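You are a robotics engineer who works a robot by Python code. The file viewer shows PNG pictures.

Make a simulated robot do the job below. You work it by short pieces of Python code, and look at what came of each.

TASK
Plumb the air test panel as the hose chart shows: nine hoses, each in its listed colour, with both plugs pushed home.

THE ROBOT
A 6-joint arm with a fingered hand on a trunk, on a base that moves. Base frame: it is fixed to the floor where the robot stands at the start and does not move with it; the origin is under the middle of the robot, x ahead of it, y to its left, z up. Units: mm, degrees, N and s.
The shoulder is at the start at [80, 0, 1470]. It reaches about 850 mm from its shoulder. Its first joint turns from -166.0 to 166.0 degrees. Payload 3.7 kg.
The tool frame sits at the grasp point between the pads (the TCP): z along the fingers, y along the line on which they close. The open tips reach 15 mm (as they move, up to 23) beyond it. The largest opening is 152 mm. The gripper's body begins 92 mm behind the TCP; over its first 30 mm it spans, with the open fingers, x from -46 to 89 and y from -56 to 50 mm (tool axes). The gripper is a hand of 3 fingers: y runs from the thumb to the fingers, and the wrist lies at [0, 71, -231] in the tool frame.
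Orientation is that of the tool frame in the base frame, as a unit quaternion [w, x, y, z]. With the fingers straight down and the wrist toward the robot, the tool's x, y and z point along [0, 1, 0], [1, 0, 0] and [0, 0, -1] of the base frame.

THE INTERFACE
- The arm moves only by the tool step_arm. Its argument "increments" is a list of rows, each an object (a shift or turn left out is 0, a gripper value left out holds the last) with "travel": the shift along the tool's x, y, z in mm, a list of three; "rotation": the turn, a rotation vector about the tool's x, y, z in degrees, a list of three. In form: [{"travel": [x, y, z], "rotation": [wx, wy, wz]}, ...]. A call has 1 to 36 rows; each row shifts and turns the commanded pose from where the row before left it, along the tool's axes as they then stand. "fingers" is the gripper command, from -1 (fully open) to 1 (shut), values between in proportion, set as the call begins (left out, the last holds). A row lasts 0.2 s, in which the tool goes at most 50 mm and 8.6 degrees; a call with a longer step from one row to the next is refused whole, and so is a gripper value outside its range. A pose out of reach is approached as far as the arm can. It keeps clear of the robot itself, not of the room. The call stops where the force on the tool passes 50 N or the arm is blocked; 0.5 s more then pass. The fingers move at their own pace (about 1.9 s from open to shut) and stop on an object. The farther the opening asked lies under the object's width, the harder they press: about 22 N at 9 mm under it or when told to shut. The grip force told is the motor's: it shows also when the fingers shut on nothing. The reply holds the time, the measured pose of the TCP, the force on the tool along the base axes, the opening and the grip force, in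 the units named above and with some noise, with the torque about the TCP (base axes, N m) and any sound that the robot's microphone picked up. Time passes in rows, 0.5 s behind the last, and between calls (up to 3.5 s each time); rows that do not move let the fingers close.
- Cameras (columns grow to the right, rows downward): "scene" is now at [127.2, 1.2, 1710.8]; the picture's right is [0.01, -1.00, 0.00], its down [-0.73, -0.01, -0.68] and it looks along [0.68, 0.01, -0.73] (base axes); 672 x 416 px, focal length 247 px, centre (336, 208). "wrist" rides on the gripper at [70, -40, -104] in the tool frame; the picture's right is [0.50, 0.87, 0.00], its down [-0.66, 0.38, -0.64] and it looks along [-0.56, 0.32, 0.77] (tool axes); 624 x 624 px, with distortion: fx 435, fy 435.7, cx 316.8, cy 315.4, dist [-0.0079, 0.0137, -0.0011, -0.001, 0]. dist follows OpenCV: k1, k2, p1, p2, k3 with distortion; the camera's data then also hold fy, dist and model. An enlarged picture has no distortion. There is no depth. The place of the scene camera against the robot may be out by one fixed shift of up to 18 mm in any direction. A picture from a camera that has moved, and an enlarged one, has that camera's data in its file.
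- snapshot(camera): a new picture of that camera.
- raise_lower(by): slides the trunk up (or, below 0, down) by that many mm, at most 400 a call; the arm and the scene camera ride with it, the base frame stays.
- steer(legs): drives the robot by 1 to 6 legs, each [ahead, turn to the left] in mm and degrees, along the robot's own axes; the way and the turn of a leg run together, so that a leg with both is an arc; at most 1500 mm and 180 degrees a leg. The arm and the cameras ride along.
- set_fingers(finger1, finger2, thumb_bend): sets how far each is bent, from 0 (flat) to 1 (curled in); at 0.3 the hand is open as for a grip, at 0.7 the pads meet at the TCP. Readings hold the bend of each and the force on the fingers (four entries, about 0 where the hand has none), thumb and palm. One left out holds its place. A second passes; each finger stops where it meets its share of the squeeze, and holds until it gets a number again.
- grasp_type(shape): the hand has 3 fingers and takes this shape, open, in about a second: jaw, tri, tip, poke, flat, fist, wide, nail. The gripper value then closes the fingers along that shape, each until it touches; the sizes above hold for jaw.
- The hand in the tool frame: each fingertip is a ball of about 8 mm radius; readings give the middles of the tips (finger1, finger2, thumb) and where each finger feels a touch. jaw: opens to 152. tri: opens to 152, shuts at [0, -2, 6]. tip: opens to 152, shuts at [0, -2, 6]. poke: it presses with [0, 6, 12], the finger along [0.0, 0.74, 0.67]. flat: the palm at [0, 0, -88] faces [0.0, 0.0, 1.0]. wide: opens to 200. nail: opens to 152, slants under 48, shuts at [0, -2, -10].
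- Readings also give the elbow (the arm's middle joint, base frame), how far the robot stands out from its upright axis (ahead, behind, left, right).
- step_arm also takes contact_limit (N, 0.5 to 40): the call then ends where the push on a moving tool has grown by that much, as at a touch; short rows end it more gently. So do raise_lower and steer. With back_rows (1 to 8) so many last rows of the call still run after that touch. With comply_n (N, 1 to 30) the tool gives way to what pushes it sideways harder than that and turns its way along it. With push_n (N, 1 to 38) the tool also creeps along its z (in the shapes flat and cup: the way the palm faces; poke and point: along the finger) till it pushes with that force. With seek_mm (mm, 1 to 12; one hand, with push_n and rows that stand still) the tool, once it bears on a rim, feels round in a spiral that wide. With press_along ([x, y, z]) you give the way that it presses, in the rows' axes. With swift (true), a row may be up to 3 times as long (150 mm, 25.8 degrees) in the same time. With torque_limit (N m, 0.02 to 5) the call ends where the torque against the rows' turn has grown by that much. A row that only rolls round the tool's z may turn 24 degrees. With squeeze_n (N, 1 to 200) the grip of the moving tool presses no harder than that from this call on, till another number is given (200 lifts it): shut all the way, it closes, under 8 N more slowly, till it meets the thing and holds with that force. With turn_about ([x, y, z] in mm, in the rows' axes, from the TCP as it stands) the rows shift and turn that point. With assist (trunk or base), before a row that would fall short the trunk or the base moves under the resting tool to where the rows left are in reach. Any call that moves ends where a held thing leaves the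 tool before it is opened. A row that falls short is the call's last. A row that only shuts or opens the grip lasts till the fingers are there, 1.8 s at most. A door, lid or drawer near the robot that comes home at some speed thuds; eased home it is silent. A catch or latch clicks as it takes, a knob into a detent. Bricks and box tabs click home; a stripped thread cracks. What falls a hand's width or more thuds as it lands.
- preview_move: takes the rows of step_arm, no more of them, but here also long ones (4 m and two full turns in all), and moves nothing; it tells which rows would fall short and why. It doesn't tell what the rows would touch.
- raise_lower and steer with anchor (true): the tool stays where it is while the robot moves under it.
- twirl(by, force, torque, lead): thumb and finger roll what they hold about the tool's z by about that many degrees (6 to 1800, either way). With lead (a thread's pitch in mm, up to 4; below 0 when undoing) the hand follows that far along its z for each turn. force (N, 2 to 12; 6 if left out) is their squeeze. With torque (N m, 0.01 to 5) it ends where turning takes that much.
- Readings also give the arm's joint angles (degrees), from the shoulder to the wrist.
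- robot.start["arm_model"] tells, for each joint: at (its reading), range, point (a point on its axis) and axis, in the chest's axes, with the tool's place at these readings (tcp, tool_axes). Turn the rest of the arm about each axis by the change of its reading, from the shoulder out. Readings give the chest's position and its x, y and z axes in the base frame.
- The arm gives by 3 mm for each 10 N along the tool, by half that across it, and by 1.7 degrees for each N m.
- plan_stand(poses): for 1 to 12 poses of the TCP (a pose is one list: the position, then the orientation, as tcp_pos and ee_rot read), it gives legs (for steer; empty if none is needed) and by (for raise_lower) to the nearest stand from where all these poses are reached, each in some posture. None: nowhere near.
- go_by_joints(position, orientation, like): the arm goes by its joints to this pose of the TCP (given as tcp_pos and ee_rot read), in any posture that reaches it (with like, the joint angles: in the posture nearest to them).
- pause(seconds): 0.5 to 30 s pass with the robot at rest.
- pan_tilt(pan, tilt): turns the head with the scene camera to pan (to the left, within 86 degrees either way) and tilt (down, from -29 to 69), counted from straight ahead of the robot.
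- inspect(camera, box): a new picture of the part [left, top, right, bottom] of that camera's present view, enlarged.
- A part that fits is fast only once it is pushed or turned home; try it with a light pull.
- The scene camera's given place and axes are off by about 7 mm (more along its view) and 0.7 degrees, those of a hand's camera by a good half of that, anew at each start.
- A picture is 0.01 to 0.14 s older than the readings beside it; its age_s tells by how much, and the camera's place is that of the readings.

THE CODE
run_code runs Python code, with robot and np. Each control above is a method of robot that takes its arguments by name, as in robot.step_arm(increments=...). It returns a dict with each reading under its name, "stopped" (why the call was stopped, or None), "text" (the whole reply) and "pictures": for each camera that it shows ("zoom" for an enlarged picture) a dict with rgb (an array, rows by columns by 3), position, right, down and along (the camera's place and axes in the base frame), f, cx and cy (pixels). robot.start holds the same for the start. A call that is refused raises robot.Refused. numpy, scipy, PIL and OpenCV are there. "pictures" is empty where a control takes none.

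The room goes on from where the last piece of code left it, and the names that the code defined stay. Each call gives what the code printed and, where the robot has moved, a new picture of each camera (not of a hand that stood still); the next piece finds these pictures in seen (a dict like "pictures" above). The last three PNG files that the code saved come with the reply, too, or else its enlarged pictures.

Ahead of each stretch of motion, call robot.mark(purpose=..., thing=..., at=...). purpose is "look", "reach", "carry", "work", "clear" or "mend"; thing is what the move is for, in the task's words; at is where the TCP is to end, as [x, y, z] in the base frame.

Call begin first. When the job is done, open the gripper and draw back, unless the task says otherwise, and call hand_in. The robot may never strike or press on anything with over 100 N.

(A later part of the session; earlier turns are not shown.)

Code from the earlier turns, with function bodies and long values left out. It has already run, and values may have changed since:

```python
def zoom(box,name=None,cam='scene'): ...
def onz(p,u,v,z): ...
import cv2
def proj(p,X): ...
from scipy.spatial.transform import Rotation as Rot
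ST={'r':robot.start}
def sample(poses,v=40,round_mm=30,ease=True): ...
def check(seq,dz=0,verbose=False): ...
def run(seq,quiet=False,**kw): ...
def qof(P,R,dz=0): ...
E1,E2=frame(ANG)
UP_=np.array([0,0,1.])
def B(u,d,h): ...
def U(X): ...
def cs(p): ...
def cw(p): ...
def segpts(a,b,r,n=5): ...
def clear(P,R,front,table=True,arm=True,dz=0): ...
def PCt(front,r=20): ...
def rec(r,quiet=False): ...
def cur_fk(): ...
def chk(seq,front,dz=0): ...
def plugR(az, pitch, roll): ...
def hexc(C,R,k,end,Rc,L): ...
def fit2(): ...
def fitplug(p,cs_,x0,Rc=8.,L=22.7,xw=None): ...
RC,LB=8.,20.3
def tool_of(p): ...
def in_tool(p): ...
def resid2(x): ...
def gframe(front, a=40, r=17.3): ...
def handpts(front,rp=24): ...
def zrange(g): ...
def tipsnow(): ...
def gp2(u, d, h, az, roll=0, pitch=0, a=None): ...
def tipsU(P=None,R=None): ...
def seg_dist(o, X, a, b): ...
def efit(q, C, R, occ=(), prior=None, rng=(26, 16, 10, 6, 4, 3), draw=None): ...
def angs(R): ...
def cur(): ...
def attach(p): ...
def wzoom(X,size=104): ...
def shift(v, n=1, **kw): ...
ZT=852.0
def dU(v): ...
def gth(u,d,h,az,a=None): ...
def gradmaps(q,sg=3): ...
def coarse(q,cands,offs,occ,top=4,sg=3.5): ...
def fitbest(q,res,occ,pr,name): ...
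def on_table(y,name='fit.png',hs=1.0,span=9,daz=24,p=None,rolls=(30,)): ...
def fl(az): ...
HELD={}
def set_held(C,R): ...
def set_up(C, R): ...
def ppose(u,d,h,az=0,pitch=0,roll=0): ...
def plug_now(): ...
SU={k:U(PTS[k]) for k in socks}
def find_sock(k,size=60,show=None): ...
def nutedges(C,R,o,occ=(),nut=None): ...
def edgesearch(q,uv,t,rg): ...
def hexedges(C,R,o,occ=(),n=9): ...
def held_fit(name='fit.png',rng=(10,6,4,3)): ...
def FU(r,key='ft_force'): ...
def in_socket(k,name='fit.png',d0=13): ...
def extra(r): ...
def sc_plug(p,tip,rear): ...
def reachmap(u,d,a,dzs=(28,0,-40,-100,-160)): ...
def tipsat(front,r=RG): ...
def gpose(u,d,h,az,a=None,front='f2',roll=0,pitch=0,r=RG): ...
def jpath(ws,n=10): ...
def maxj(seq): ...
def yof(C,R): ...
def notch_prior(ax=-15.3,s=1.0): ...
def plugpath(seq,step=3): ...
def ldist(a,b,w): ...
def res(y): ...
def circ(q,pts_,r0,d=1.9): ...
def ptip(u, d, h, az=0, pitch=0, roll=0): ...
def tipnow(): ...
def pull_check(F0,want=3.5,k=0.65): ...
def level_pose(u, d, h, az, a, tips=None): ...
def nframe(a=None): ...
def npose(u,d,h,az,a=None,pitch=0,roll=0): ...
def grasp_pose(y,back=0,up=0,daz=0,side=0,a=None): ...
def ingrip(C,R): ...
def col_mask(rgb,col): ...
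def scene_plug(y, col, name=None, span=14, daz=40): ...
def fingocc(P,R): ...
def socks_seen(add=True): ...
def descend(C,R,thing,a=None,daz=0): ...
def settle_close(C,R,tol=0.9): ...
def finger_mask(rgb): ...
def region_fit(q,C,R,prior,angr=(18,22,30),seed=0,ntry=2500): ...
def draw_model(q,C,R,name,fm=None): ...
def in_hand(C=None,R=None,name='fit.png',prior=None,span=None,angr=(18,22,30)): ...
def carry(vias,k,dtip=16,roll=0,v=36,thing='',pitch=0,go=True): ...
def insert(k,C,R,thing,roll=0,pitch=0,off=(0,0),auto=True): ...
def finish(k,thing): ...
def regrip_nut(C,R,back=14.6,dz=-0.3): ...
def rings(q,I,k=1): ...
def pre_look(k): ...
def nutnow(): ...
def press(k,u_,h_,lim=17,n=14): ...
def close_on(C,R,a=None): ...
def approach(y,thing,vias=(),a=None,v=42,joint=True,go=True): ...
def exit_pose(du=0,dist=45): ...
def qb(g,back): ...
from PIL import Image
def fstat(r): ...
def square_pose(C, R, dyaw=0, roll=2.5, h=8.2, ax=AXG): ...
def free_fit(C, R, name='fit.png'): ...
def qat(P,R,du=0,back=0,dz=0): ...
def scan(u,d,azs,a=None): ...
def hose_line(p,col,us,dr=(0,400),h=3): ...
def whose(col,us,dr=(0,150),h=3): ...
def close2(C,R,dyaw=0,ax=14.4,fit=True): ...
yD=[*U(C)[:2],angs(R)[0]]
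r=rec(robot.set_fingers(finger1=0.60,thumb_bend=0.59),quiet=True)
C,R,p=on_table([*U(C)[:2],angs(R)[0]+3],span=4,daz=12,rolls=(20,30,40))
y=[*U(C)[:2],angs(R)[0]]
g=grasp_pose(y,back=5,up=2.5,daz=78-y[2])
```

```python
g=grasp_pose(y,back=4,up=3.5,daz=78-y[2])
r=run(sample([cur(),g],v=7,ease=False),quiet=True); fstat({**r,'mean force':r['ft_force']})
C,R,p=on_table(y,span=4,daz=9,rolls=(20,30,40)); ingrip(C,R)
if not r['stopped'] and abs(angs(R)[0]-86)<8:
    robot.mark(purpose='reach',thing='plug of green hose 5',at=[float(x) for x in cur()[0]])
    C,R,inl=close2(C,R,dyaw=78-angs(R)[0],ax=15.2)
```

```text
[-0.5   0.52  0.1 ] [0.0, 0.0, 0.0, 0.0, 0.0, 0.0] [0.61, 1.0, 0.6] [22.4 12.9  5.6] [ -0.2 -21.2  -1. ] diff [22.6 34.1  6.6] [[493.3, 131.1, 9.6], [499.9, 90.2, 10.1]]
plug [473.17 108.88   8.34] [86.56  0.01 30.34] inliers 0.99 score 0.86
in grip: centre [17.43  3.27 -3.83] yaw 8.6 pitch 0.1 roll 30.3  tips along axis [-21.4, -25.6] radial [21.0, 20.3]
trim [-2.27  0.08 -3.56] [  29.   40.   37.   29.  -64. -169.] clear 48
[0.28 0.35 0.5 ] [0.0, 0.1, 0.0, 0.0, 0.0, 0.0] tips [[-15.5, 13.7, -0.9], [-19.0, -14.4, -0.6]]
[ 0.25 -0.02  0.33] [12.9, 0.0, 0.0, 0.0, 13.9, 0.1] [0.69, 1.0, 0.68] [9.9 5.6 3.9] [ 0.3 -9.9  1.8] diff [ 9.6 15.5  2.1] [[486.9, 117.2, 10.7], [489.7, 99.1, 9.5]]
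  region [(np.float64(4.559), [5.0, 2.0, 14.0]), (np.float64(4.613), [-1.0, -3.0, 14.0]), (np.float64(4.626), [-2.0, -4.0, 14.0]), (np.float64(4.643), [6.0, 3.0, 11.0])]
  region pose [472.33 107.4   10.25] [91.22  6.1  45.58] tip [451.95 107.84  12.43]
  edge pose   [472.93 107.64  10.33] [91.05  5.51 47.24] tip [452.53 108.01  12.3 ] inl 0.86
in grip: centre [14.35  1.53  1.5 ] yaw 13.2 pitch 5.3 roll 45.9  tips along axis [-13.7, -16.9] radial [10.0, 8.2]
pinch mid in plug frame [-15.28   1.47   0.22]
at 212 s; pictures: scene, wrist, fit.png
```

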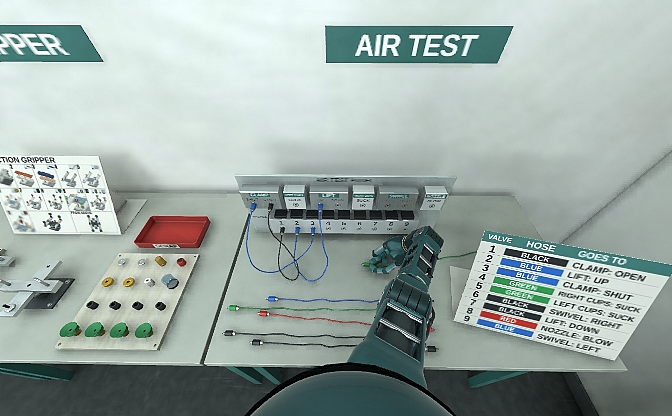

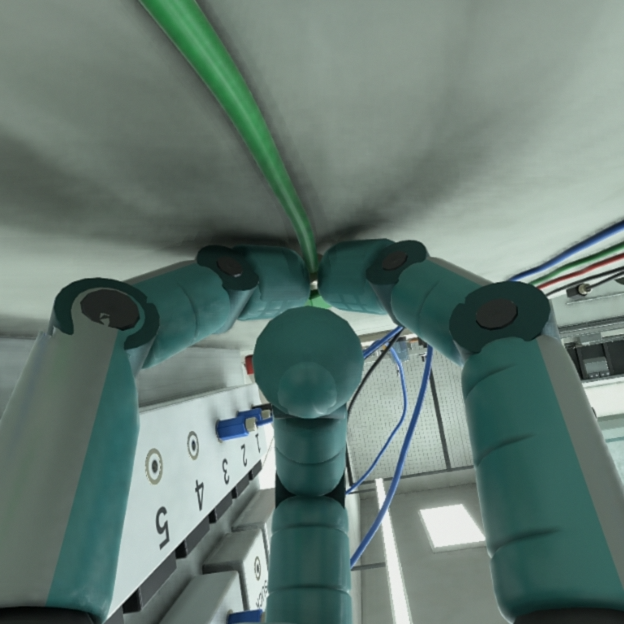

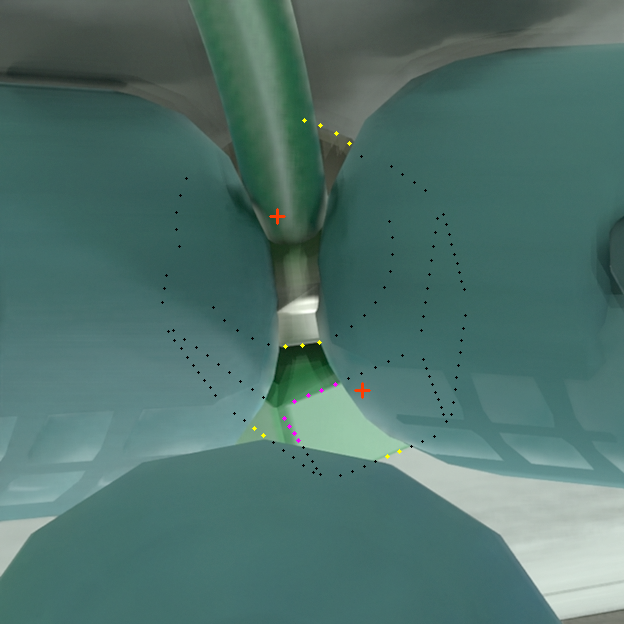

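```python
full=robot.snapshot(camera='scene')['pictures']['scene']; uv=proj(cs(full),C); print(uv)
pz=zoom([int(uv[0])-14,int(uv[1])-12,int(uv[0])+26,int(uv[1])+13]); q=cs(pz); I=np.ascontiguousarray(pz['rgb']).copy()
P,Rt=cur()
for X in [C+R[:,0]*x for x in(-18,-10,10,20.5)]:
    p_=proj(q,X); cv2.drawMarker(I,(int(p_[0]),int(p_[1])),(255,255,0),cv2.MARKER_CROSS,10,1)
for t in tipsnow():
    p_=proj(q,P+Rt@t); rr=8*q['f']/np.linalg.norm(P-q['position']); cv2.circle(I,(int(p_[0]),int(p_[1])),int(rr),(255,0,0),1)
Image.fromarray(I).save('b.png'); print(ST['r']['touch'])
```

```text
[367.38 264.97]
[[7.4, 1.3, 5.8], None, [4.6, -6.6, 7.4]]
at 212 s; pictures: b.png
```

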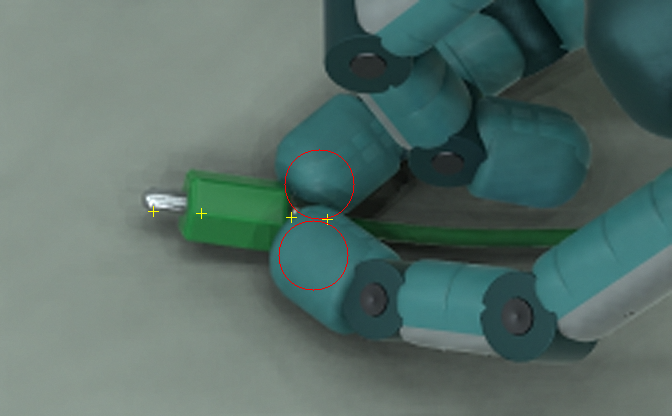

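```python
def in_hand2(ax=-18,name='fit.png',C=None,R=None,angr=(12,14,30)):
    if R is None: C,R=plug_now()
    P,Rt=cur(); mid=P+Rt@np.mean(tipsnow(),axis=0); C=mid-R[:,0]*ax; prior=notch_prior(ax,1.0)
    p=wzoom(C-R[:,0]*3); q=cw(p)
    (C1,R1),fm=region_fit(q,C,R,prior,angr)
    C2,R2,inl=efit(q,C1,R1,fingocc(P,Rt),prior,rng=(7,5,3))
    print('  region pose',U(C1),angs(R1),'tip',U(C1+R1[:,0]*20.5)); print('  edge pose  ',U(C2),angs(R2),'tip',U(C2+R2[:,0]*20.5),'inl %.2f'%inl); ingrip(C2,R2)
    draw_model(q,C2,R2,name,fm); ST['q']=q; ST['reg']=(C1,R1); return C2,R2,inl
C,R,inl=in_hand2(-18.5); set_held(C,R); set_up(C,R)
# follow-the-leader estimate of where the far plug ends
def trail(pts,path,L=None):
    pts=np.array(pts,float); s=np.r_[0,np.cumsum(np.linalg.norm(np.diff(pts,axis=0),axis=1))]
    n=34; X=np.array([np.interp(np.linspace(0,s[-1],n),s,pts[:,i]) for i in range(2)]).T; ds=s[-1]/(n-1)
    prev=np.r_[X[0],8]
    for w in path:
        w=np.array(w,float)
        for t in np.linspace(0,1,60)[1:]:
            p=prev+(w-prev)*t; air=min(p[2]*0.55,200); k=int(np.hypot(p[2],p[2]*0.9)/ds)
            # part in the air is straight; it costs 'air' of length on the bench
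            X[0]=p[:2]; loss=max(0,np.hypot(p[2],k*ds*0.75)-k*ds*0.75)
            for i in range(1,n):
                d=X[i]-X[i-1]; m=np.linalg.norm(d); lim=ds*(0.67 if i<=k else 1)
                if m>lim: X[i]=X[i-1]+d/m*lim
        prev=w
    d=X[-1]-X[-3]; return X,np.degrees(np.arctan2(-d[0],-d[1]))
pts=[(470,108),(600,100),(760,75),(860,55),(965,25)]
for path in ([(470,110,90),(330,150,180),(235,120,200),(232,30,202)],[(470,110,90),(340,230,130),(235,150,195),(232,30,202)],[(470,110,90),(330,190,110),(240,260,150),(232,30,202)]):
    X,a=trail(pts,path); print(X[-1].round(),round(a),X[::5].round().tolist())
```

```text
region [(np.float64(4.37), [0.0, -2.0, -3.0]), (np.float64(4.372), [-1.0, -2.0, 1.0]), (np.float64(4.397), [-2.0, -3.0, 2.0]), (np.float64(4.398), [1.0, -1.0, -4.0])]
  region pose [469.34 106.91   9.89] [90.08  6.69 44.55] tip [448.98 106.94  12.28]
  edge pose   [469.89 107.3   10.  ] [89.59  6.32 46.3 ] tip [449.51 107.15  12.26] inl 0.68
in grip: centre [17.4   1.83  1.16] yaw 11.7 pitch 6.1 roll 44.9  tips along axis [-16.9, -19.6] radial [10.2, 8.5]
[572. 101.] -83 [[232.0, 30.0], [235.0, 81.0], [263.0, 122.0], [311.0, 138.0], [377.0, 134.0], [451.0, 119.0], [527.0, 106.0]]
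[512. 118.] -70 [[232.0, 30.0], [233.0, 81.0], [242.0, 131.0], [271.0, 172.0], [332.0, 196.0], [403.0, 171.0], [470.0, 134.0]]
[482. 122.] -72 [[232.0, 30.0], [234.0, 81.0], [236.0, 132.0], [245.0, 182.0], [302.0, 203.0], [370.0, 170.0], [439.0, 137.0]]
at 212 s; pictures: fit.png
```

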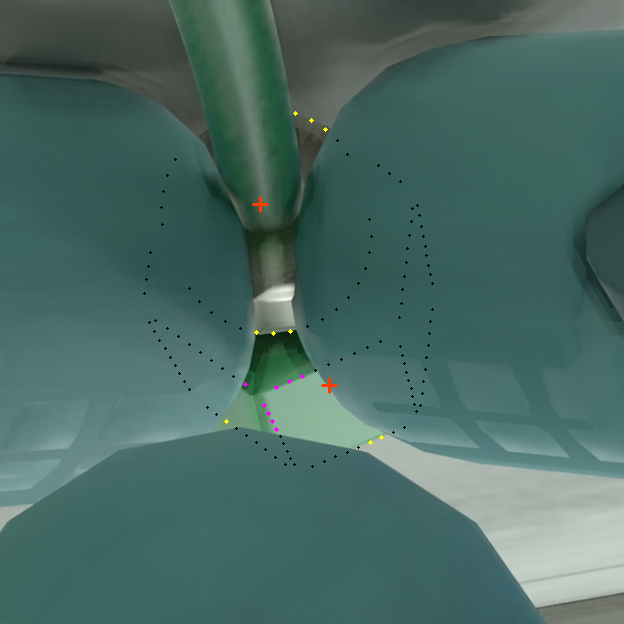

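```python
k='LCUP'; S=SU[k]
robot.mark(purpose='carry',thing='green hose 5 to LEFT CUPS',at=[float(x) for x in ptip(S[0],16,S[2])[0]])
r=rec(robot.raise_lower(by=81)); print(U(plug_now()[0]))
vias=[ppose(400,160,115,60,8),ppose(300,190,150,25,12),ptip(238,115,190,3,12),ptip(S[0],48,S[2],0,3)]
r=carry(vias,k,dtip=18,thing='green hose 5 to LEFT CUPS')
if r is not None:
    C,R,inl=in_hand2(-18.5); o=socks_seen(add=False); print('held',U(plug_now()[0]),angs(plug_now()[1]))
    w=attach(robot.snapshot(camera='wrist')['pictures']['wrist']); I=cv2.resize(np.ascontiguousarray(w['rgb']),None,fx=2,fy=2,interpolation=cv2.INTER_CUBIC)
    Image.fromarray(rings(cw(w),I,2)[380:860]).save('a.png')
```

```text
t 213.3 stop None tcp [927.6, -155.6, 948.7] F [0.4, 0.2, -0.9] M [0.02, 0.02, 0.0] bend [0.69, 1.0, 0.68] ff [12.8, 0.0, 0.1, 0.1, 13.6, 0.0]
   tips [[9.9, 5.6, 3.9], [19.4, -10.9, -46.9], [0.2, -10.2, 3.4]] q [29.2, 39.8, 0.0, 38.1, 28.9, -63.9, -168.4] chest [411.9, 74.5, 1476.0] base [408.9, 78.1, -12.2]
   ! touch: [[7.4, 1.2, 6.8], -, [5.3, -7.3, 7.5]]
[471.13 108.14  90.25]
rows 18 margin 1.6 qmin [ -29.  -10.   47.  -34. -113. -163.] qmax [ 29.  35. 121.  27. -67. -27.] maxstep 13.7
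clear panel 41.8 (pt 8) table 80.4
[[465, 113, 92, 87, 6], [421, 144, 107, 69, 7], [371, 168, 125, 50, 9], [316, 185, 144, 31, 11], [263, 156, 172, 12, 12], [234, 73, 199, 0, 4]]
t 217.3 stop None tcp [1035.4, 81.8, 1062.4] F [-0.6, 0.8, -0.6] M [0.0, -0.01, 0.02] bend [0.69, 1.0, 0.68] ff [12.4, 0.0, 0.0, 0.1, 12.9, 0.0]
   tips [[9.9, 5.6, 3.9], [19.4, -10.9, -46.9], [-0.1, -9.1, 3.0]] q [-23.2, 30.8, 0.0, 83.1, -30.2, -112.8, -30.1] chest [412.0, 74.8, 1476.0] base [408.9, 78.1, -12.2]
   ! touch: [[8.2, 1.6, 6.7], -, [4.9, -5.7, 9.9]]
  region [(np.float64(3.99), [7.0, -9.0, 30.0]), (np.float64(4.011), [6.0, -10.0, 30.0]), (np.float64(4.015), [9.0, -9.0, 24.0]), (np.float64(4.047), [10.0, -9.0, 25.0])]
  region pose [230.09  37.25 205.07] [-2.59 11.06 76.94] tip [231.    17.15 209.  ]
  edge pose   [230.07  36.63 204.89] [-2.1  11.62 74.9 ] tip [230.8   16.56 209.02] inl 0.69
in grip: centre [17.2   4.23  3.46] yaw 10.2 pitch 17.7 roll 73.4  tips along axis [-17.2, -18.3] radial [7.9, 11.1]
V4 [335.61   1.9   75.58] [ 0.36  0.   -1.12] 3581 0.99
DOWN [369.05   1.9  200.73] [ 0.47  0.   -1.22] 5161 0.94
held [232.4   37.18 202.57] [-0.29  0.03 46.54]
at 217 s; pictures: scene, wrist, fit.png, a.png
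```

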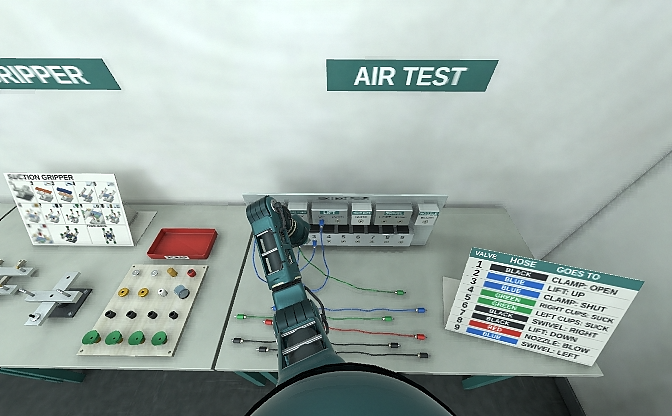

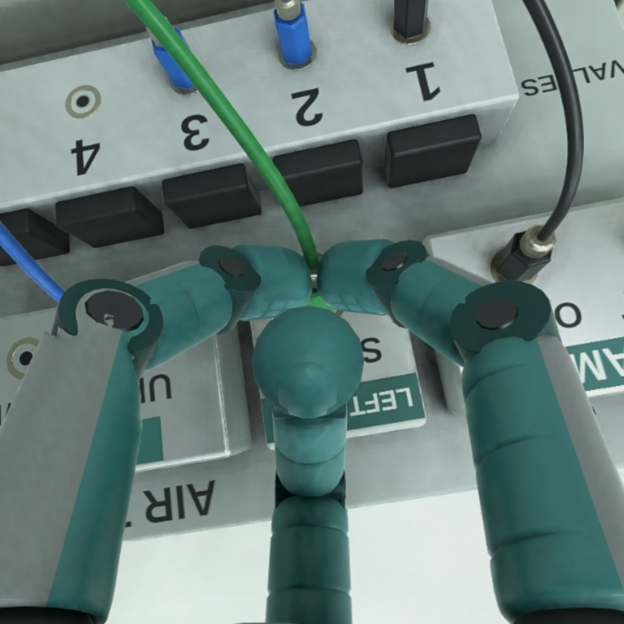

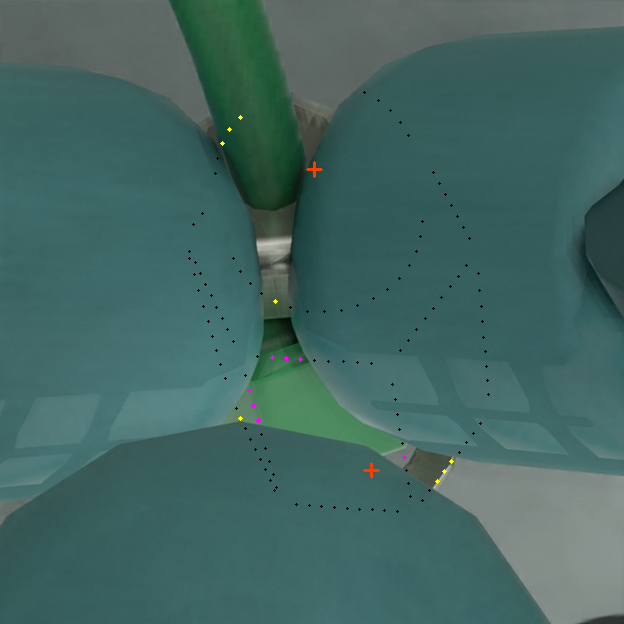

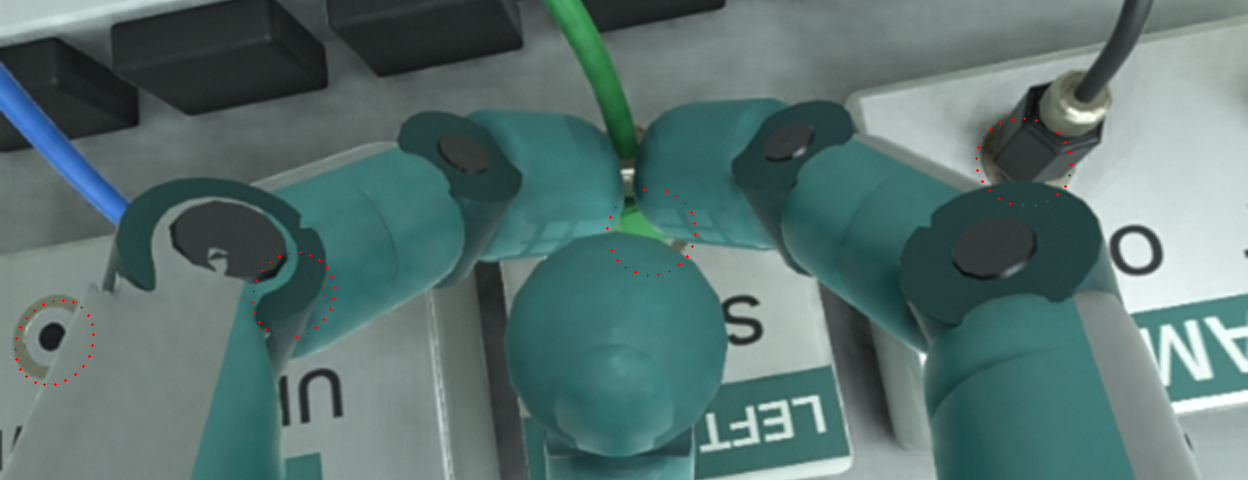

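```python
print(RC,LB)
q=ST['q']; C0,R0_=plug_now(); occ=fingocc(*cur())
for dp in(2,4,6):
  for dy in(-2,1,4):
    R1=R0_.copy(); a=angs(R0_); R1=plugR(a[0]+dy,a[1]+dp,a[2]); N=C0-R0_[:,0]*14
    C2,R2,inl=efit(q,N+R1[:,0]*14,R1,occ,notch_prior(-18.5,1.0),rng=(9,5,3)); print(dp,dy,U(C2),angs(R2),round(inl,2))
```

```text
8.0 20.3
2 -2 [233.16  36.52 202.72] [-2.2   2.59 46.45] 0.75
2 1 [231.9   36.5  202.98] [ 2.09  3.36 49.52] 0.76
2 4 [231.43  36.7  202.84] [ 4.83  3.85 43.11] 0.76
4 -2 [233.12  36.62 203.27] [-0.72  5.36 44.94] 0.7
4 1 [231.99  36.52 203.02] [ 3.18  4.51 44.62] 0.91
4 4 [231.6   36.44 202.98] [ 2.9   3.31 48.56] 0.77
6 -2 [233.14  36.43 203.82] [-2.52  6.28 48.04] 0.71
6 1 [232.21  36.49 203.66] [ 2.63  7.09 45.54] 0.55
6 4 [231.77  36.54 203.6 ] [ 3.82  6.55 46.76] 0.9
at 217 s; pictures: none, as the robot has not moved
```

```python
def enh(q,box=(190,290,470,490),k=4,name='b.png',model=None):
    ims=[wzoom(C0-R0_[:,0]*3)['rgb'].astype(np.float32) for _ in range(3)] if q is None else [q['rgb'].astype(np.float32)]
    I=np.mean(ims,0)[box[1]:box[3],box[0]:box[2]]; I=cv2.resize(I,None,fx=k,fy=k,interpolation=cv2.INTER_CUBIC)
    g=I.mean(2,keepdims=True); I=np.clip(I+3*(cv2.GaussianBlur(I,(0,0),3)-cv2.GaussianBlur(I,(0,0),25)),0,255).astype(np.uint8)
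    if model:
        C,R=model; Lc,D,sil=hexedges(C,R,np.array(q['position']))
        for p_,s_ in zip(proj(q,C+Lc@R.T),sil): cv2.circle(I,(int((p_[0]-box[0]+.5)*k),int((p_[1]-box[1]+.5)*k)),3,(255,255,0) if s_ else(255,0,255),-1)
    Image.fromarray(I).save(name)
a=angs(R0_); R1=plugR(a[0]+1,a[1]+4,a[2]); N=C0-R0_[:,0]*14
C2,R2,inl=efit(q,N+R1[:,0]*14,R1,occ,notch_prior(-18.5,1.0),rng=(9,5,3))
enh(q,model=(C2,R2))
```

```text
at 217 s; pictures: b.png
```

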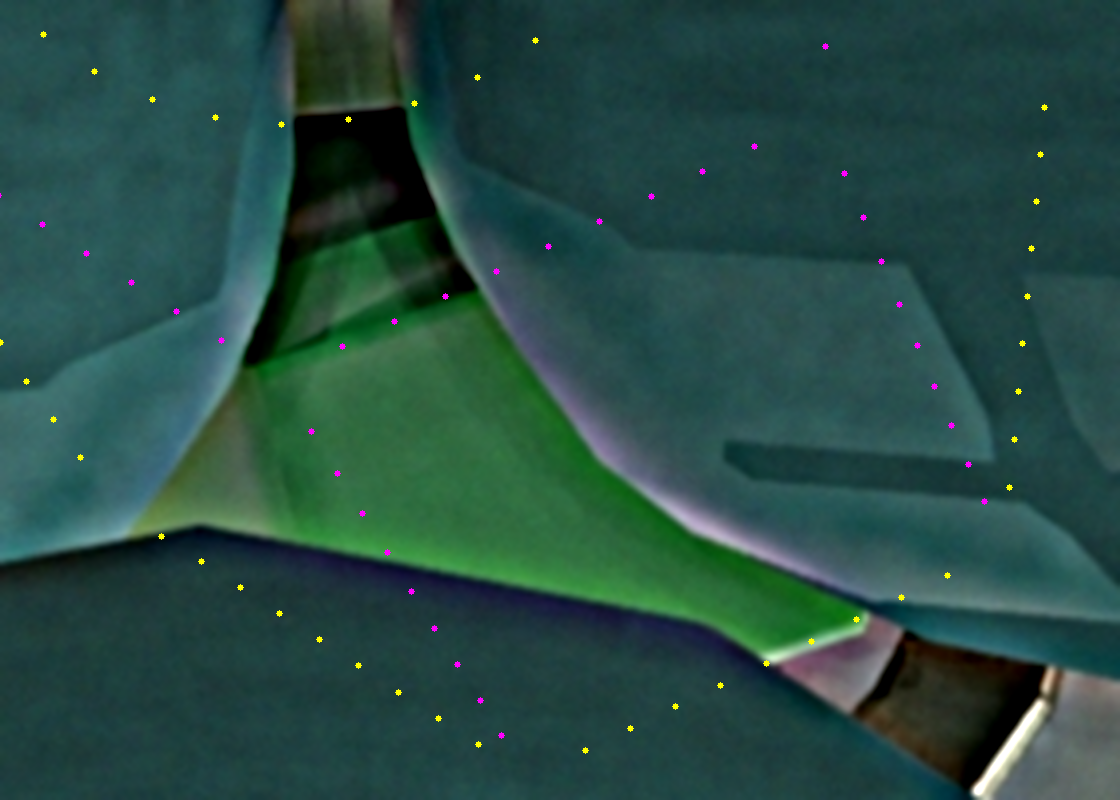

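```python
C=B(233.0,36.5,203.6); R=plugR(-1.2,5.8,46.5); enh(q,model=(C,R)); set_held(C,R); HELD['up']=cur()[1].T@UP_
for pi in(0,2,4):
    for ro in(-10,0,10,20):
        print(pi,ro,[qof(*ptip(233.3,d_,201,pitch=pi,roll=ro))[4].round(1) for d_ in(12,3,-8)],round(clear(*ptip(233.3,-8.3,201,pitch=pi,roll=ro),'f2')[0][0],1))
```

```text
0 -10 [np.float64(-115.2), np.float64(-113.8), np.float64(-111.9)] 9.9
0 0 [np.float64(-115.1), np.float64(-113.8), np.float64(-112.0)] 9.7
0 10 [np.float64(-114.2), np.float64(-112.9), np.float64(-111.2)] 9.3
0 20 [np.float64(-112.3), np.float64(-111.1), np.float64(-109.4)] 9.2
2 -10 [np.float64(-114.2), np.float64(-112.8), np.float64(-111.0)] 11.9
2 0 [np.float64(-113.8), np.float64(-112.5), np.float64(-110.8)] 11.7
2 10 [np.float64(-112.7), np.float64(-111.5), np.float64(-109.8)] 11.4
2 20 [np.float64(-110.6), np.float64(-109.4), np.float64(-107.9)] 11.2
4 -10 [np.float64(-113.0), np.float64(-111.7), np.float64(-110.0)] 13.9
4 0 [np.float64(-112.4), np.float64(-111.2), np.float64(-109.5)] 13.8
4 10 [np.float64(-111.1), np.float64(-109.9), np.float64(-108.3)] 13.5
4 20 [np.float64(-108.8), np.float64(-107.7), np.float64(-106.2)] 13.2
at 217 s; pictures: b.png
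```

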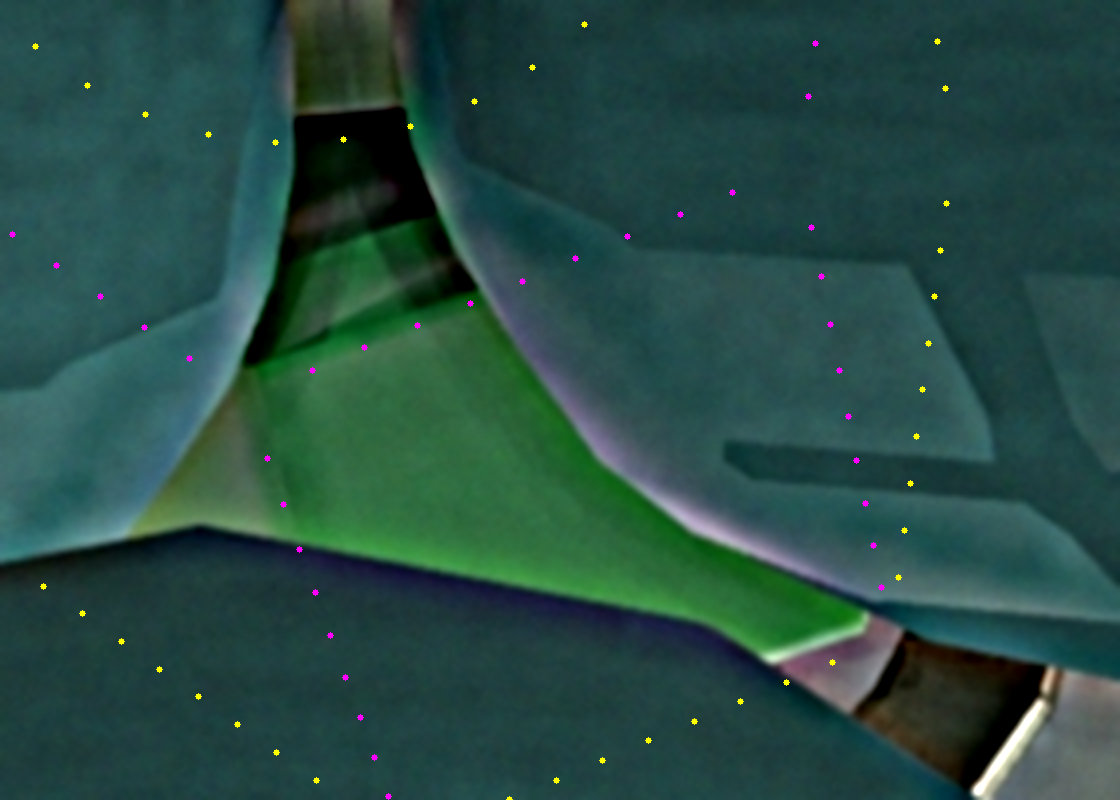

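```python
def insert2(k,C,R,thing,roll=0,pitch=0,off=(0,0),auto=True,thr=-1.6):
    set_held(C,R); HELD['up']=cur()[1].T@UP_; S=SU[k]; u_,h_=S[0]+off[0],S[2]+off[1]
    e=ptip(u_,-8.3,h_,pitch=pitch,roll=roll)
    seq=sample([cur(),ptip(u_,7,h_+0.3,pitch=pitch,roll=roll)],v=5.5,ease=False)+[ptip(u_,d,h_+0.3,pitch=pitch,roll=roll) for d in np.arange(5,-8,-1.7)]
    print('end clearance %.1f'%clear(*e,'f2')[0][0],qof(*e).round()); assert check(seq)
    robot.mark(purpose='work',thing=thing,at=[float(x) for x in e[0]])
    r=run(seq,contact_limit=4.5,quiet=True); t=tipnow(); print('fed: F',FU(r),'tip',t,'socket',S,r.get('heard'))
    if auto and t[1]<S[1]+thr: return press(k,u_,h_+0.4)
    return False
C=B(233.0,36.5,203.15); SU['LCUP']=np.array([233.4,1.9,200.9])
done=insert2('LCUP',C,R,'press green hose 5 home in LEFT CUPS',roll=10,pitch=1)
print(done)
if done: finish('LCUP','green hose 5 in LEFT CUPS')
```

```text
end clearance 10.3 [ -16.   36.   76.  -18. -111.  -33.]
rows 20 margin 2.0 qmin [ -23.   31.   77.  -29. -113.  -33.] qmax [ -17.   35.   83.  -18. -111.  -30.] maxstep 1.0
STOPPED stopped in row 20: the force on the tool changed by as much as was asked; the commanded pose now lies on the row's line, as far along as the tool got
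fed: F [ 0.25 -0.26 -0.1 ] tip [232.4   -2.96 200.39] socket [233.4   1.9 200.9] None
nut [232.5   33.04 199.86] corr 0.9 1.1
STOPPED stopped in row 14: the force on the tool changed by as much as was asked; the commanded pose now lies on the row's line, as far along as the tool got
pressed: F [ 0.35  4.74 -1.4 ] nut [234.27  27.14 201.47] heard snap ff [14.5, 0.0, 0.0, 0.0, 12.9, 0.0]
True
pull [ 0.44 -1.4  -1.01] ff [11.2, 0.0, 0.0, 0.0, 13.2, 0.1] tips [[224.8, 29.3, 207.7], [241.5, 30.8, 205.3]] None
[[18.6, 10.5, 6.3], [19.4, -10.9, -46.9], [0.6, -20.1, 0.8]] None
in socket [232.51  11.87 201.24] [-1.9   1.63  0.36] inl 0.89 sc 0.64 pin at face [-0.55  0.01  0.62]
at 227 s; pictures: scene, wrist, a.png
```

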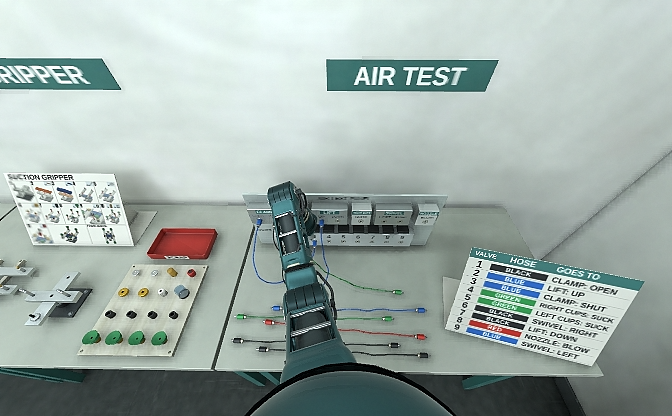

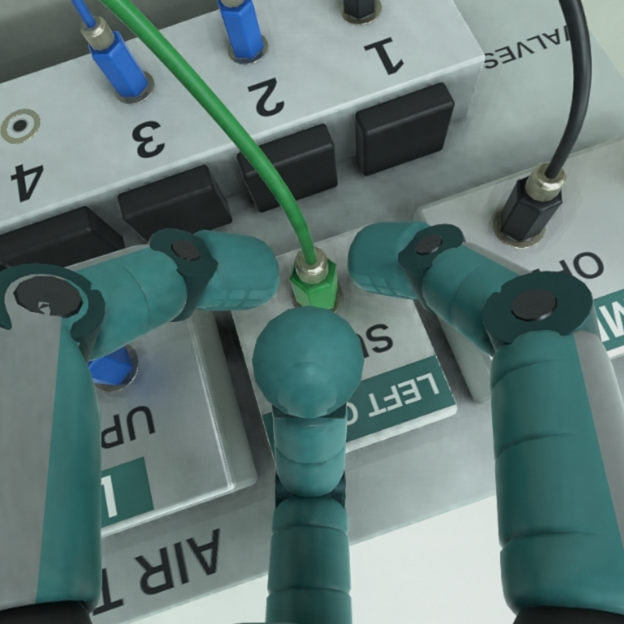

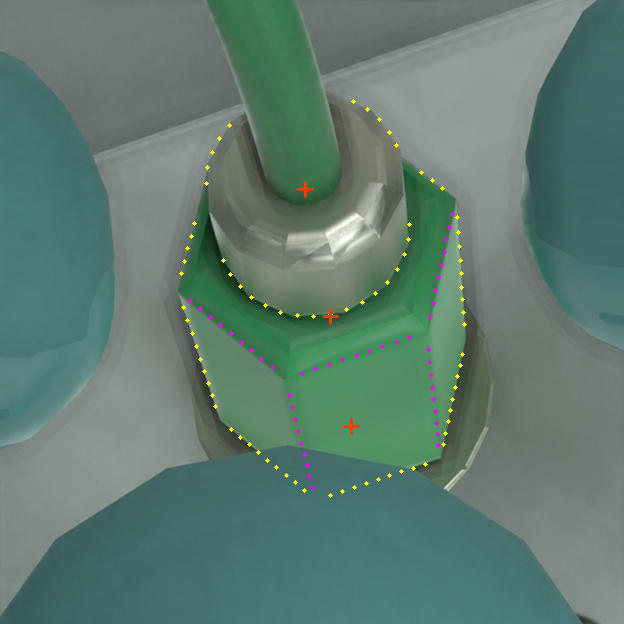

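```python
p=zoom([225,185,485,385],'s.png')
def at_px(x,y):
    full=robot.snapshot(camera='scene')['pictures']['scene']; return U(onz(cs(full),x,y,ZT+8))
X=at_px(399,292); yR=scene_plug([X[0],X[1],-90],'green','b.png'); scan(yR[0],yR[1],[yR[2],yR[2]+5,yR[2]+10])
```

```text
scene plug [586.98 169.11 -94.  ] score 1.05
-94.0 trunk -80 0 clear 90 pt 98 [  9.  34.  30. -22. -88.  39.]
-89.0 trunk -80 0 clear 103 pt 98 [  9.  29.  40. -24. -90.  33.]
-84.0 trunk -90 0 clear 115 pt 98 [  9.  25.  46. -25. -91.  27.]
at 227 s; pictures: s.png, b.png
```

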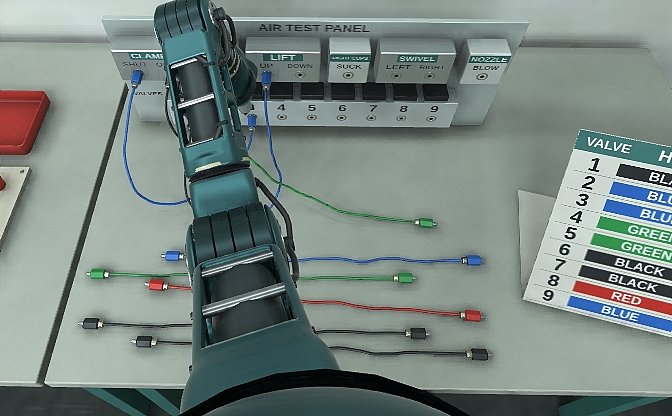

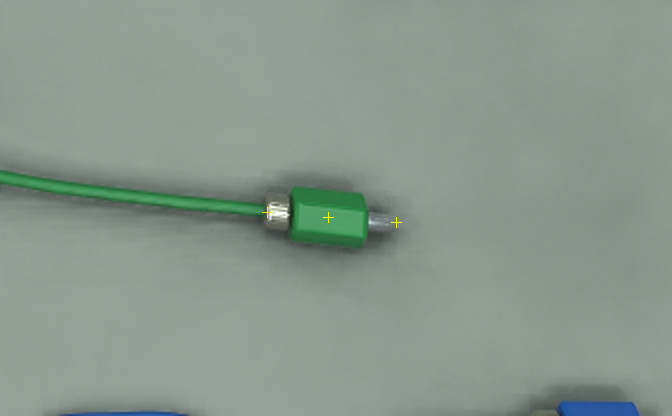

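```python
out=approach([yR[0]-1,yR[1],yR[2]+1],'second plug of green hose 5',[exit_pose(10),npose(400,150,175,-40,pitch=12)],v=44)
if out:
    C,R=out
    if abs(angs(R)[0]-yR[2])<6 and np.hypot(*(U(C)[:2]-yR[:2]))<5: C,R,inl=close2(C,R,dyaw=-1,ax=14.0)
```

```text
rows 16 margin -5.7 qmin [ -17.    7.   35.  -42. -121.  -38.] qmax [  8.  34. 105. -19. -90.  37.] maxstep 10.6
clear panel 24.6 (pt 8) table 3.1
[[241, 39, 222], [310, 87, 207], [394, 145, 182], [468, 131, 117], [536, 151, 67], [571, 171, 20]]
at 227 s; pictures: none, as the robot has not moved
```

```python
def exit2(du=10,dd=36,dh=24,pitch=9,yaw=0):
    P,Rt=cur(); Rr=Rot.from_rotvec(UP_*np.radians(yaw)).as_matrix()@Rot.from_rotvec(E1*np.radians(pitch)).as_matrix(); return (P+dU((du,dd,dh)),Rr@Rt)
e=exit2(); print(qof(*cur()).round(),qof(*e).round())
out=approach([yR[0]-1,yR[1],yR[2]+1],'second plug of green hose 5',[exit2(12,38,22,11),npose(400,150,165,-35,pitch=20)],v=44)
if out:
    C,R=out
    if abs(angs(R)[0]-yR[2])<6 and np.hypot(*(U(C)[:2]-yR[:2]))<5: C,R,inl=close2(C,R,dyaw=-1,ax=14.0)
```

```text
[ -17.   35.   77.  -18. -111.  -33.] [ -18.   24.   98.  -22. -113.  -34.]
rows 16 margin 3.6 qmin [ -19.    1.   35.  -46. -111.  -34.] qmax [  8.  32. 104. -19. -90.  37.] maxstep 12.8
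clear panel 26.3 (pt 8) table 3.1
[[238, 40, 217], [308, 92, 195], [407, 149, 164], [472, 134, 101], [536, 152, 62], [571, 171, 20]]
[ 0.4 -0.5  0.4] [[566.1, 153.4, 10.6], [563.7, 189.7, 11.5]]
plug [585.75 171.2    8.78] [-95.42  -0.16  30.21] inliers 0.97 score 0.75
in grip: centre [16.19  0.26 -4.  ] yaw -2.4 pitch 0.0 roll 30.4  tips along axis [-21.3, -20.2] radial [15.9, 20.7]
trim [ 2.23 -0.15 -3.35] [  9.  34.  31. -21. -88.  41.] clear 91
[-0.45  0.72 -0.1 ] [0.0, 0.0, 0.0, 0.0, 0.0, 0.0] tips [[-18.5, 15.1, -0.3], [-18.3, -13.5, 2.5]]
  again [-1.63  0.06  2.2 ] tips [[-14.6, 15.0, -0.6], [-15.7, -13.3, 1.6]]
[-0.11 -0.07  0.9 ] [10.1, 0.0, 0.0, 0.1, 10.5, 0.0] [0.67, 1.0, 0.68] [13.1  7.3  4.6] [ 0.1 -8.   1.1] diff [13.  15.3  3.5] [[573.2, 157.8, 8.5], [573.4, 178.1, 10.0]]
  region [(np.float64(5.805), [0.0, -4.0, -9.0]), (np.float64(5.806), [3.0, 3.0, -7.0]), (np.float64(5.806), [2.0, 1.0, -7.0]), (np.float64(5.809), [0.0, -2.0, 53.0])]
  region pose [588.3  169.37  11.67] [-90.53   8.29  23.53] tip [608.58 169.56  14.62]
  edge pose   [588.61 169.94  12.1 ] [-92.61  10.16  22.21] tip [608.76 170.86  15.71] inl 0.79
in grip: centre [14.09  0.97  4.18] yaw 4.2 pitch 10.1 roll 20.5  tips along axis [-16.3, -14.9] radial [11.5, 8.8]
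pinch mid in plug frame [-15.61   1.21  -0.55]
at 235 s; pictures: scene, wrist, fit.png
```

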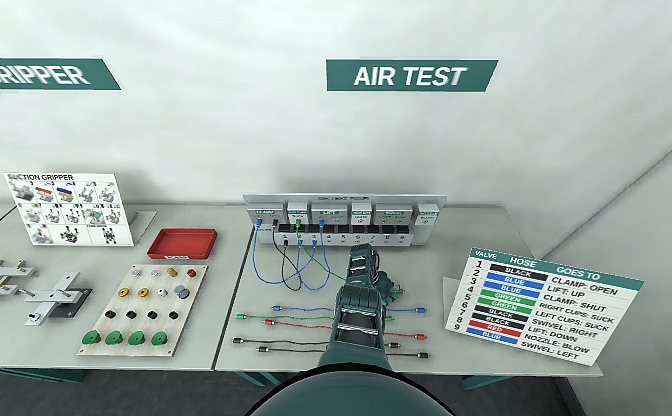

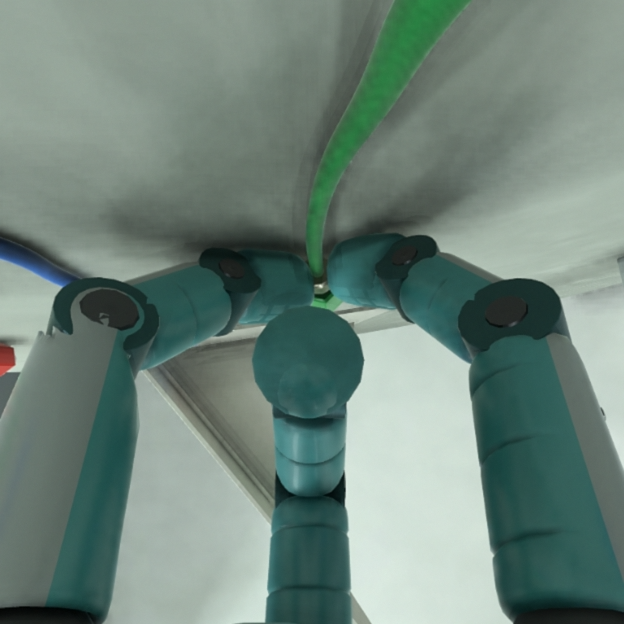

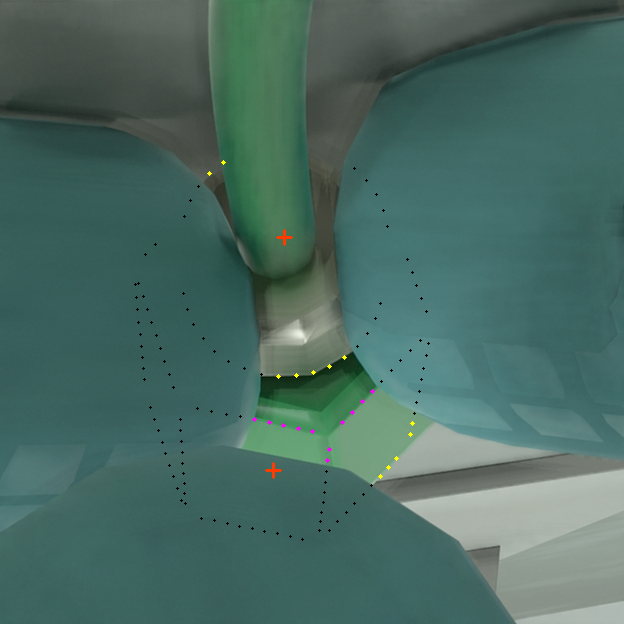

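```python
C,R=ST['reg']; set_held(C,R); set_up(C,R)
def look(k,ax=-16,angr=(8,8,10)):
    C,R,inl=in_hand2(ax,angr=angr); P,Rt=cur(); print('held',U(plug_now()[0]),angs(plug_now()[1]),'socket',SU[k]); o=socks_seen(add=False)
    w=attach(robot.snapshot(camera='wrist')['pictures']['wrist']); I=cv2.resize(np.ascontiguousarray(w['rgb']),None,fx=2,fy=2,interpolation=cv2.INTER_CUBIC)
    Image.fromarray(rings(cw(w),I,2)[380:860]).save('a.png'); return C,R
k='V5'; S=SU[k]; c=U(C)
r=carry([ppose(c[0]-15,c[1],55,-80,6),ppose(470,150,85,-35,3),ptip(S[0]+6,65,S[2]+2,-3),ptip(S[0],38,S[2])],k,thing='green hose 5 to valve 5')
if r is not None: C,R=look(k)
```

```text
rows 17 margin 10.2 qmin [  -1.    7.   42.  -28. -105.  -46.] qmax [  9.  29.  92. -21. -82.  37.] maxstep 15.3
clear panel 33.9 (pt 8) table 7.3
[[585, 169, 22, -88, 8], [552, 165, 61, -71, 5], [509, 157, 74, -52, 4], [465, 145, 84, -33, 3], [421, 107, 81, -14, 1], [390, 48, 77, 0, 0]]
t 238.8 stop None tcp [1006.2, -74.8, 933.3] F [-0.4, 0.0, -1.0] M [0.04, -0.01, 0.02] bend [0.67, 1.0, 0.68] ff [9.0, 0.0, 0.0, 0.0, 9.6, 0.0]
   tips [[13.1, 7.3, 4.6], [19.4, -10.9, -46.9], [0.1, -8.0, 1.1]] q [-1.2, 23.3, 0.0, 68.3, -24.9, -82.4, -44.7] chest [412.6, 75.6, 1477.6] base [408.9, 78.1, -12.2]
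   ! touch: [[8.8, 3.1, 6.5], -, [3.8, -4.9, 5.9]]
  region [(np.float64(5.261), [2.0, 1.0, 3.0]), (np.float64(5.265), [1.0, -1.0, -0.0]), (np.float64(5.277), [1.0, -2.0, 1.0]), (np.float64(5.299), [6.0, 5.0, 3.0])]
  region pose [388.68  35.2   76.43] [ 2.66 -0.39 26.33] tip [387.72  14.72  76.29]
  edge pose   [387.97  34.52  75.88] [ 5.47 -2.03 23.83] tip [386.01  14.12  75.15] inl 0.81
in grip: centre [14.49  2.84  3.13] yaw 11.7 pitch 6.0 roll 21.5  tips along axis [-15.2, -16.6] radial [11.7, 8.6]
held [389.25  35.33  76.57] [ 0.   -0.08 23.34] socket [390.3   1.9  76.7]
at 239 s; pictures: scene, wrist, fit.png, a.png
```

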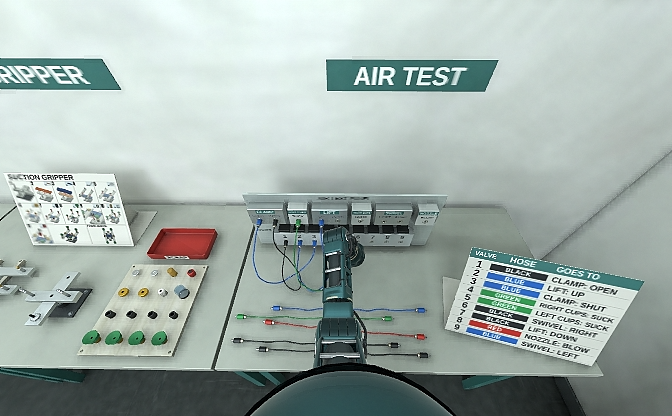

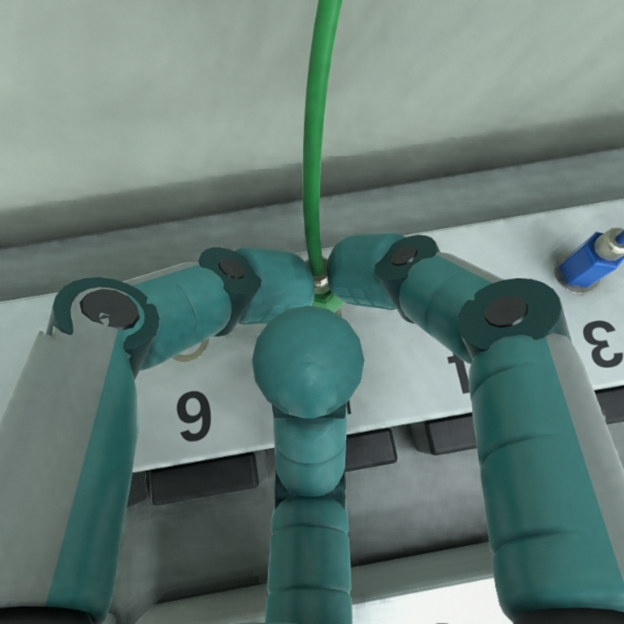

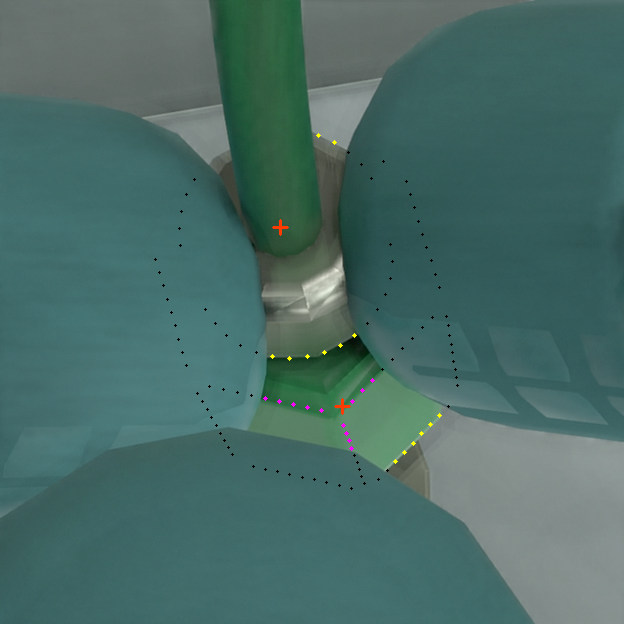

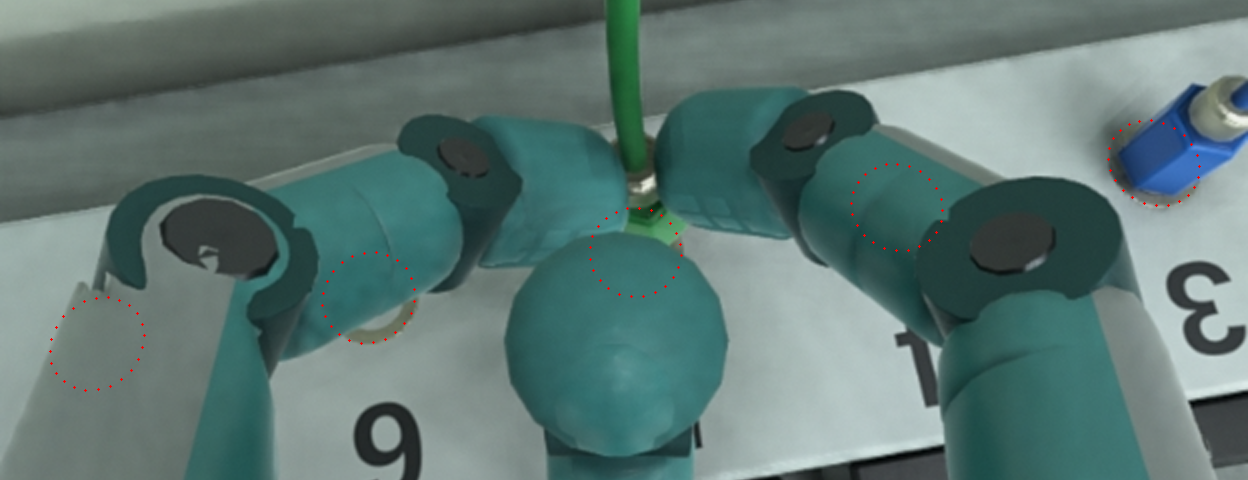

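```python
set_held(C,R)
r=rec(robot.set_fingers(finger1=0.78),quiet=True); fstat(r)
C,R,inl=in_hand2(-16,angr=(8,8,10)); enh(ST['q'],model=(C,R))
```

```text
[-0.03  0.26  0.27] [12.2, 0.0, 0.0, 0.0, 12.8, 0.0] [0.69, 1.0, 0.67] [11.   6.   4.1] [  0.2 -10.3   0.3] diff [10.8 16.3  3.8] [[380.1, 50.0, 76.1], [399.9, 51.5, 76.5]]
  region [(np.float64(5.273), [-7.0, -7.0, 9.0]), (np.float64(5.273), [-7.0, -10.0, 9.0]), (np.float64(5.278), [-3.0, -1.0, 11.0]), (np.float64(5.28), [-0.0, 2.0, 13.0])]
  region pose [391.05  34.24  76.67] [-3.37  1.87 32.73] tip [392.25  13.79  77.34]
  edge pose   [391.48  34.8   76.81] [-1.52  0.92 24.36] tip [392.03  14.31  77.14] inl 0.64
in grip: centre [14.23 -0.73  4.32] yaw 4.8 pitch 9.2 roll 23.1  tips along axis [-15.5, -16.5] radial [11.0, 8.9]
at 240 s; pictures: scene, wrist, fit.png, b.png
```

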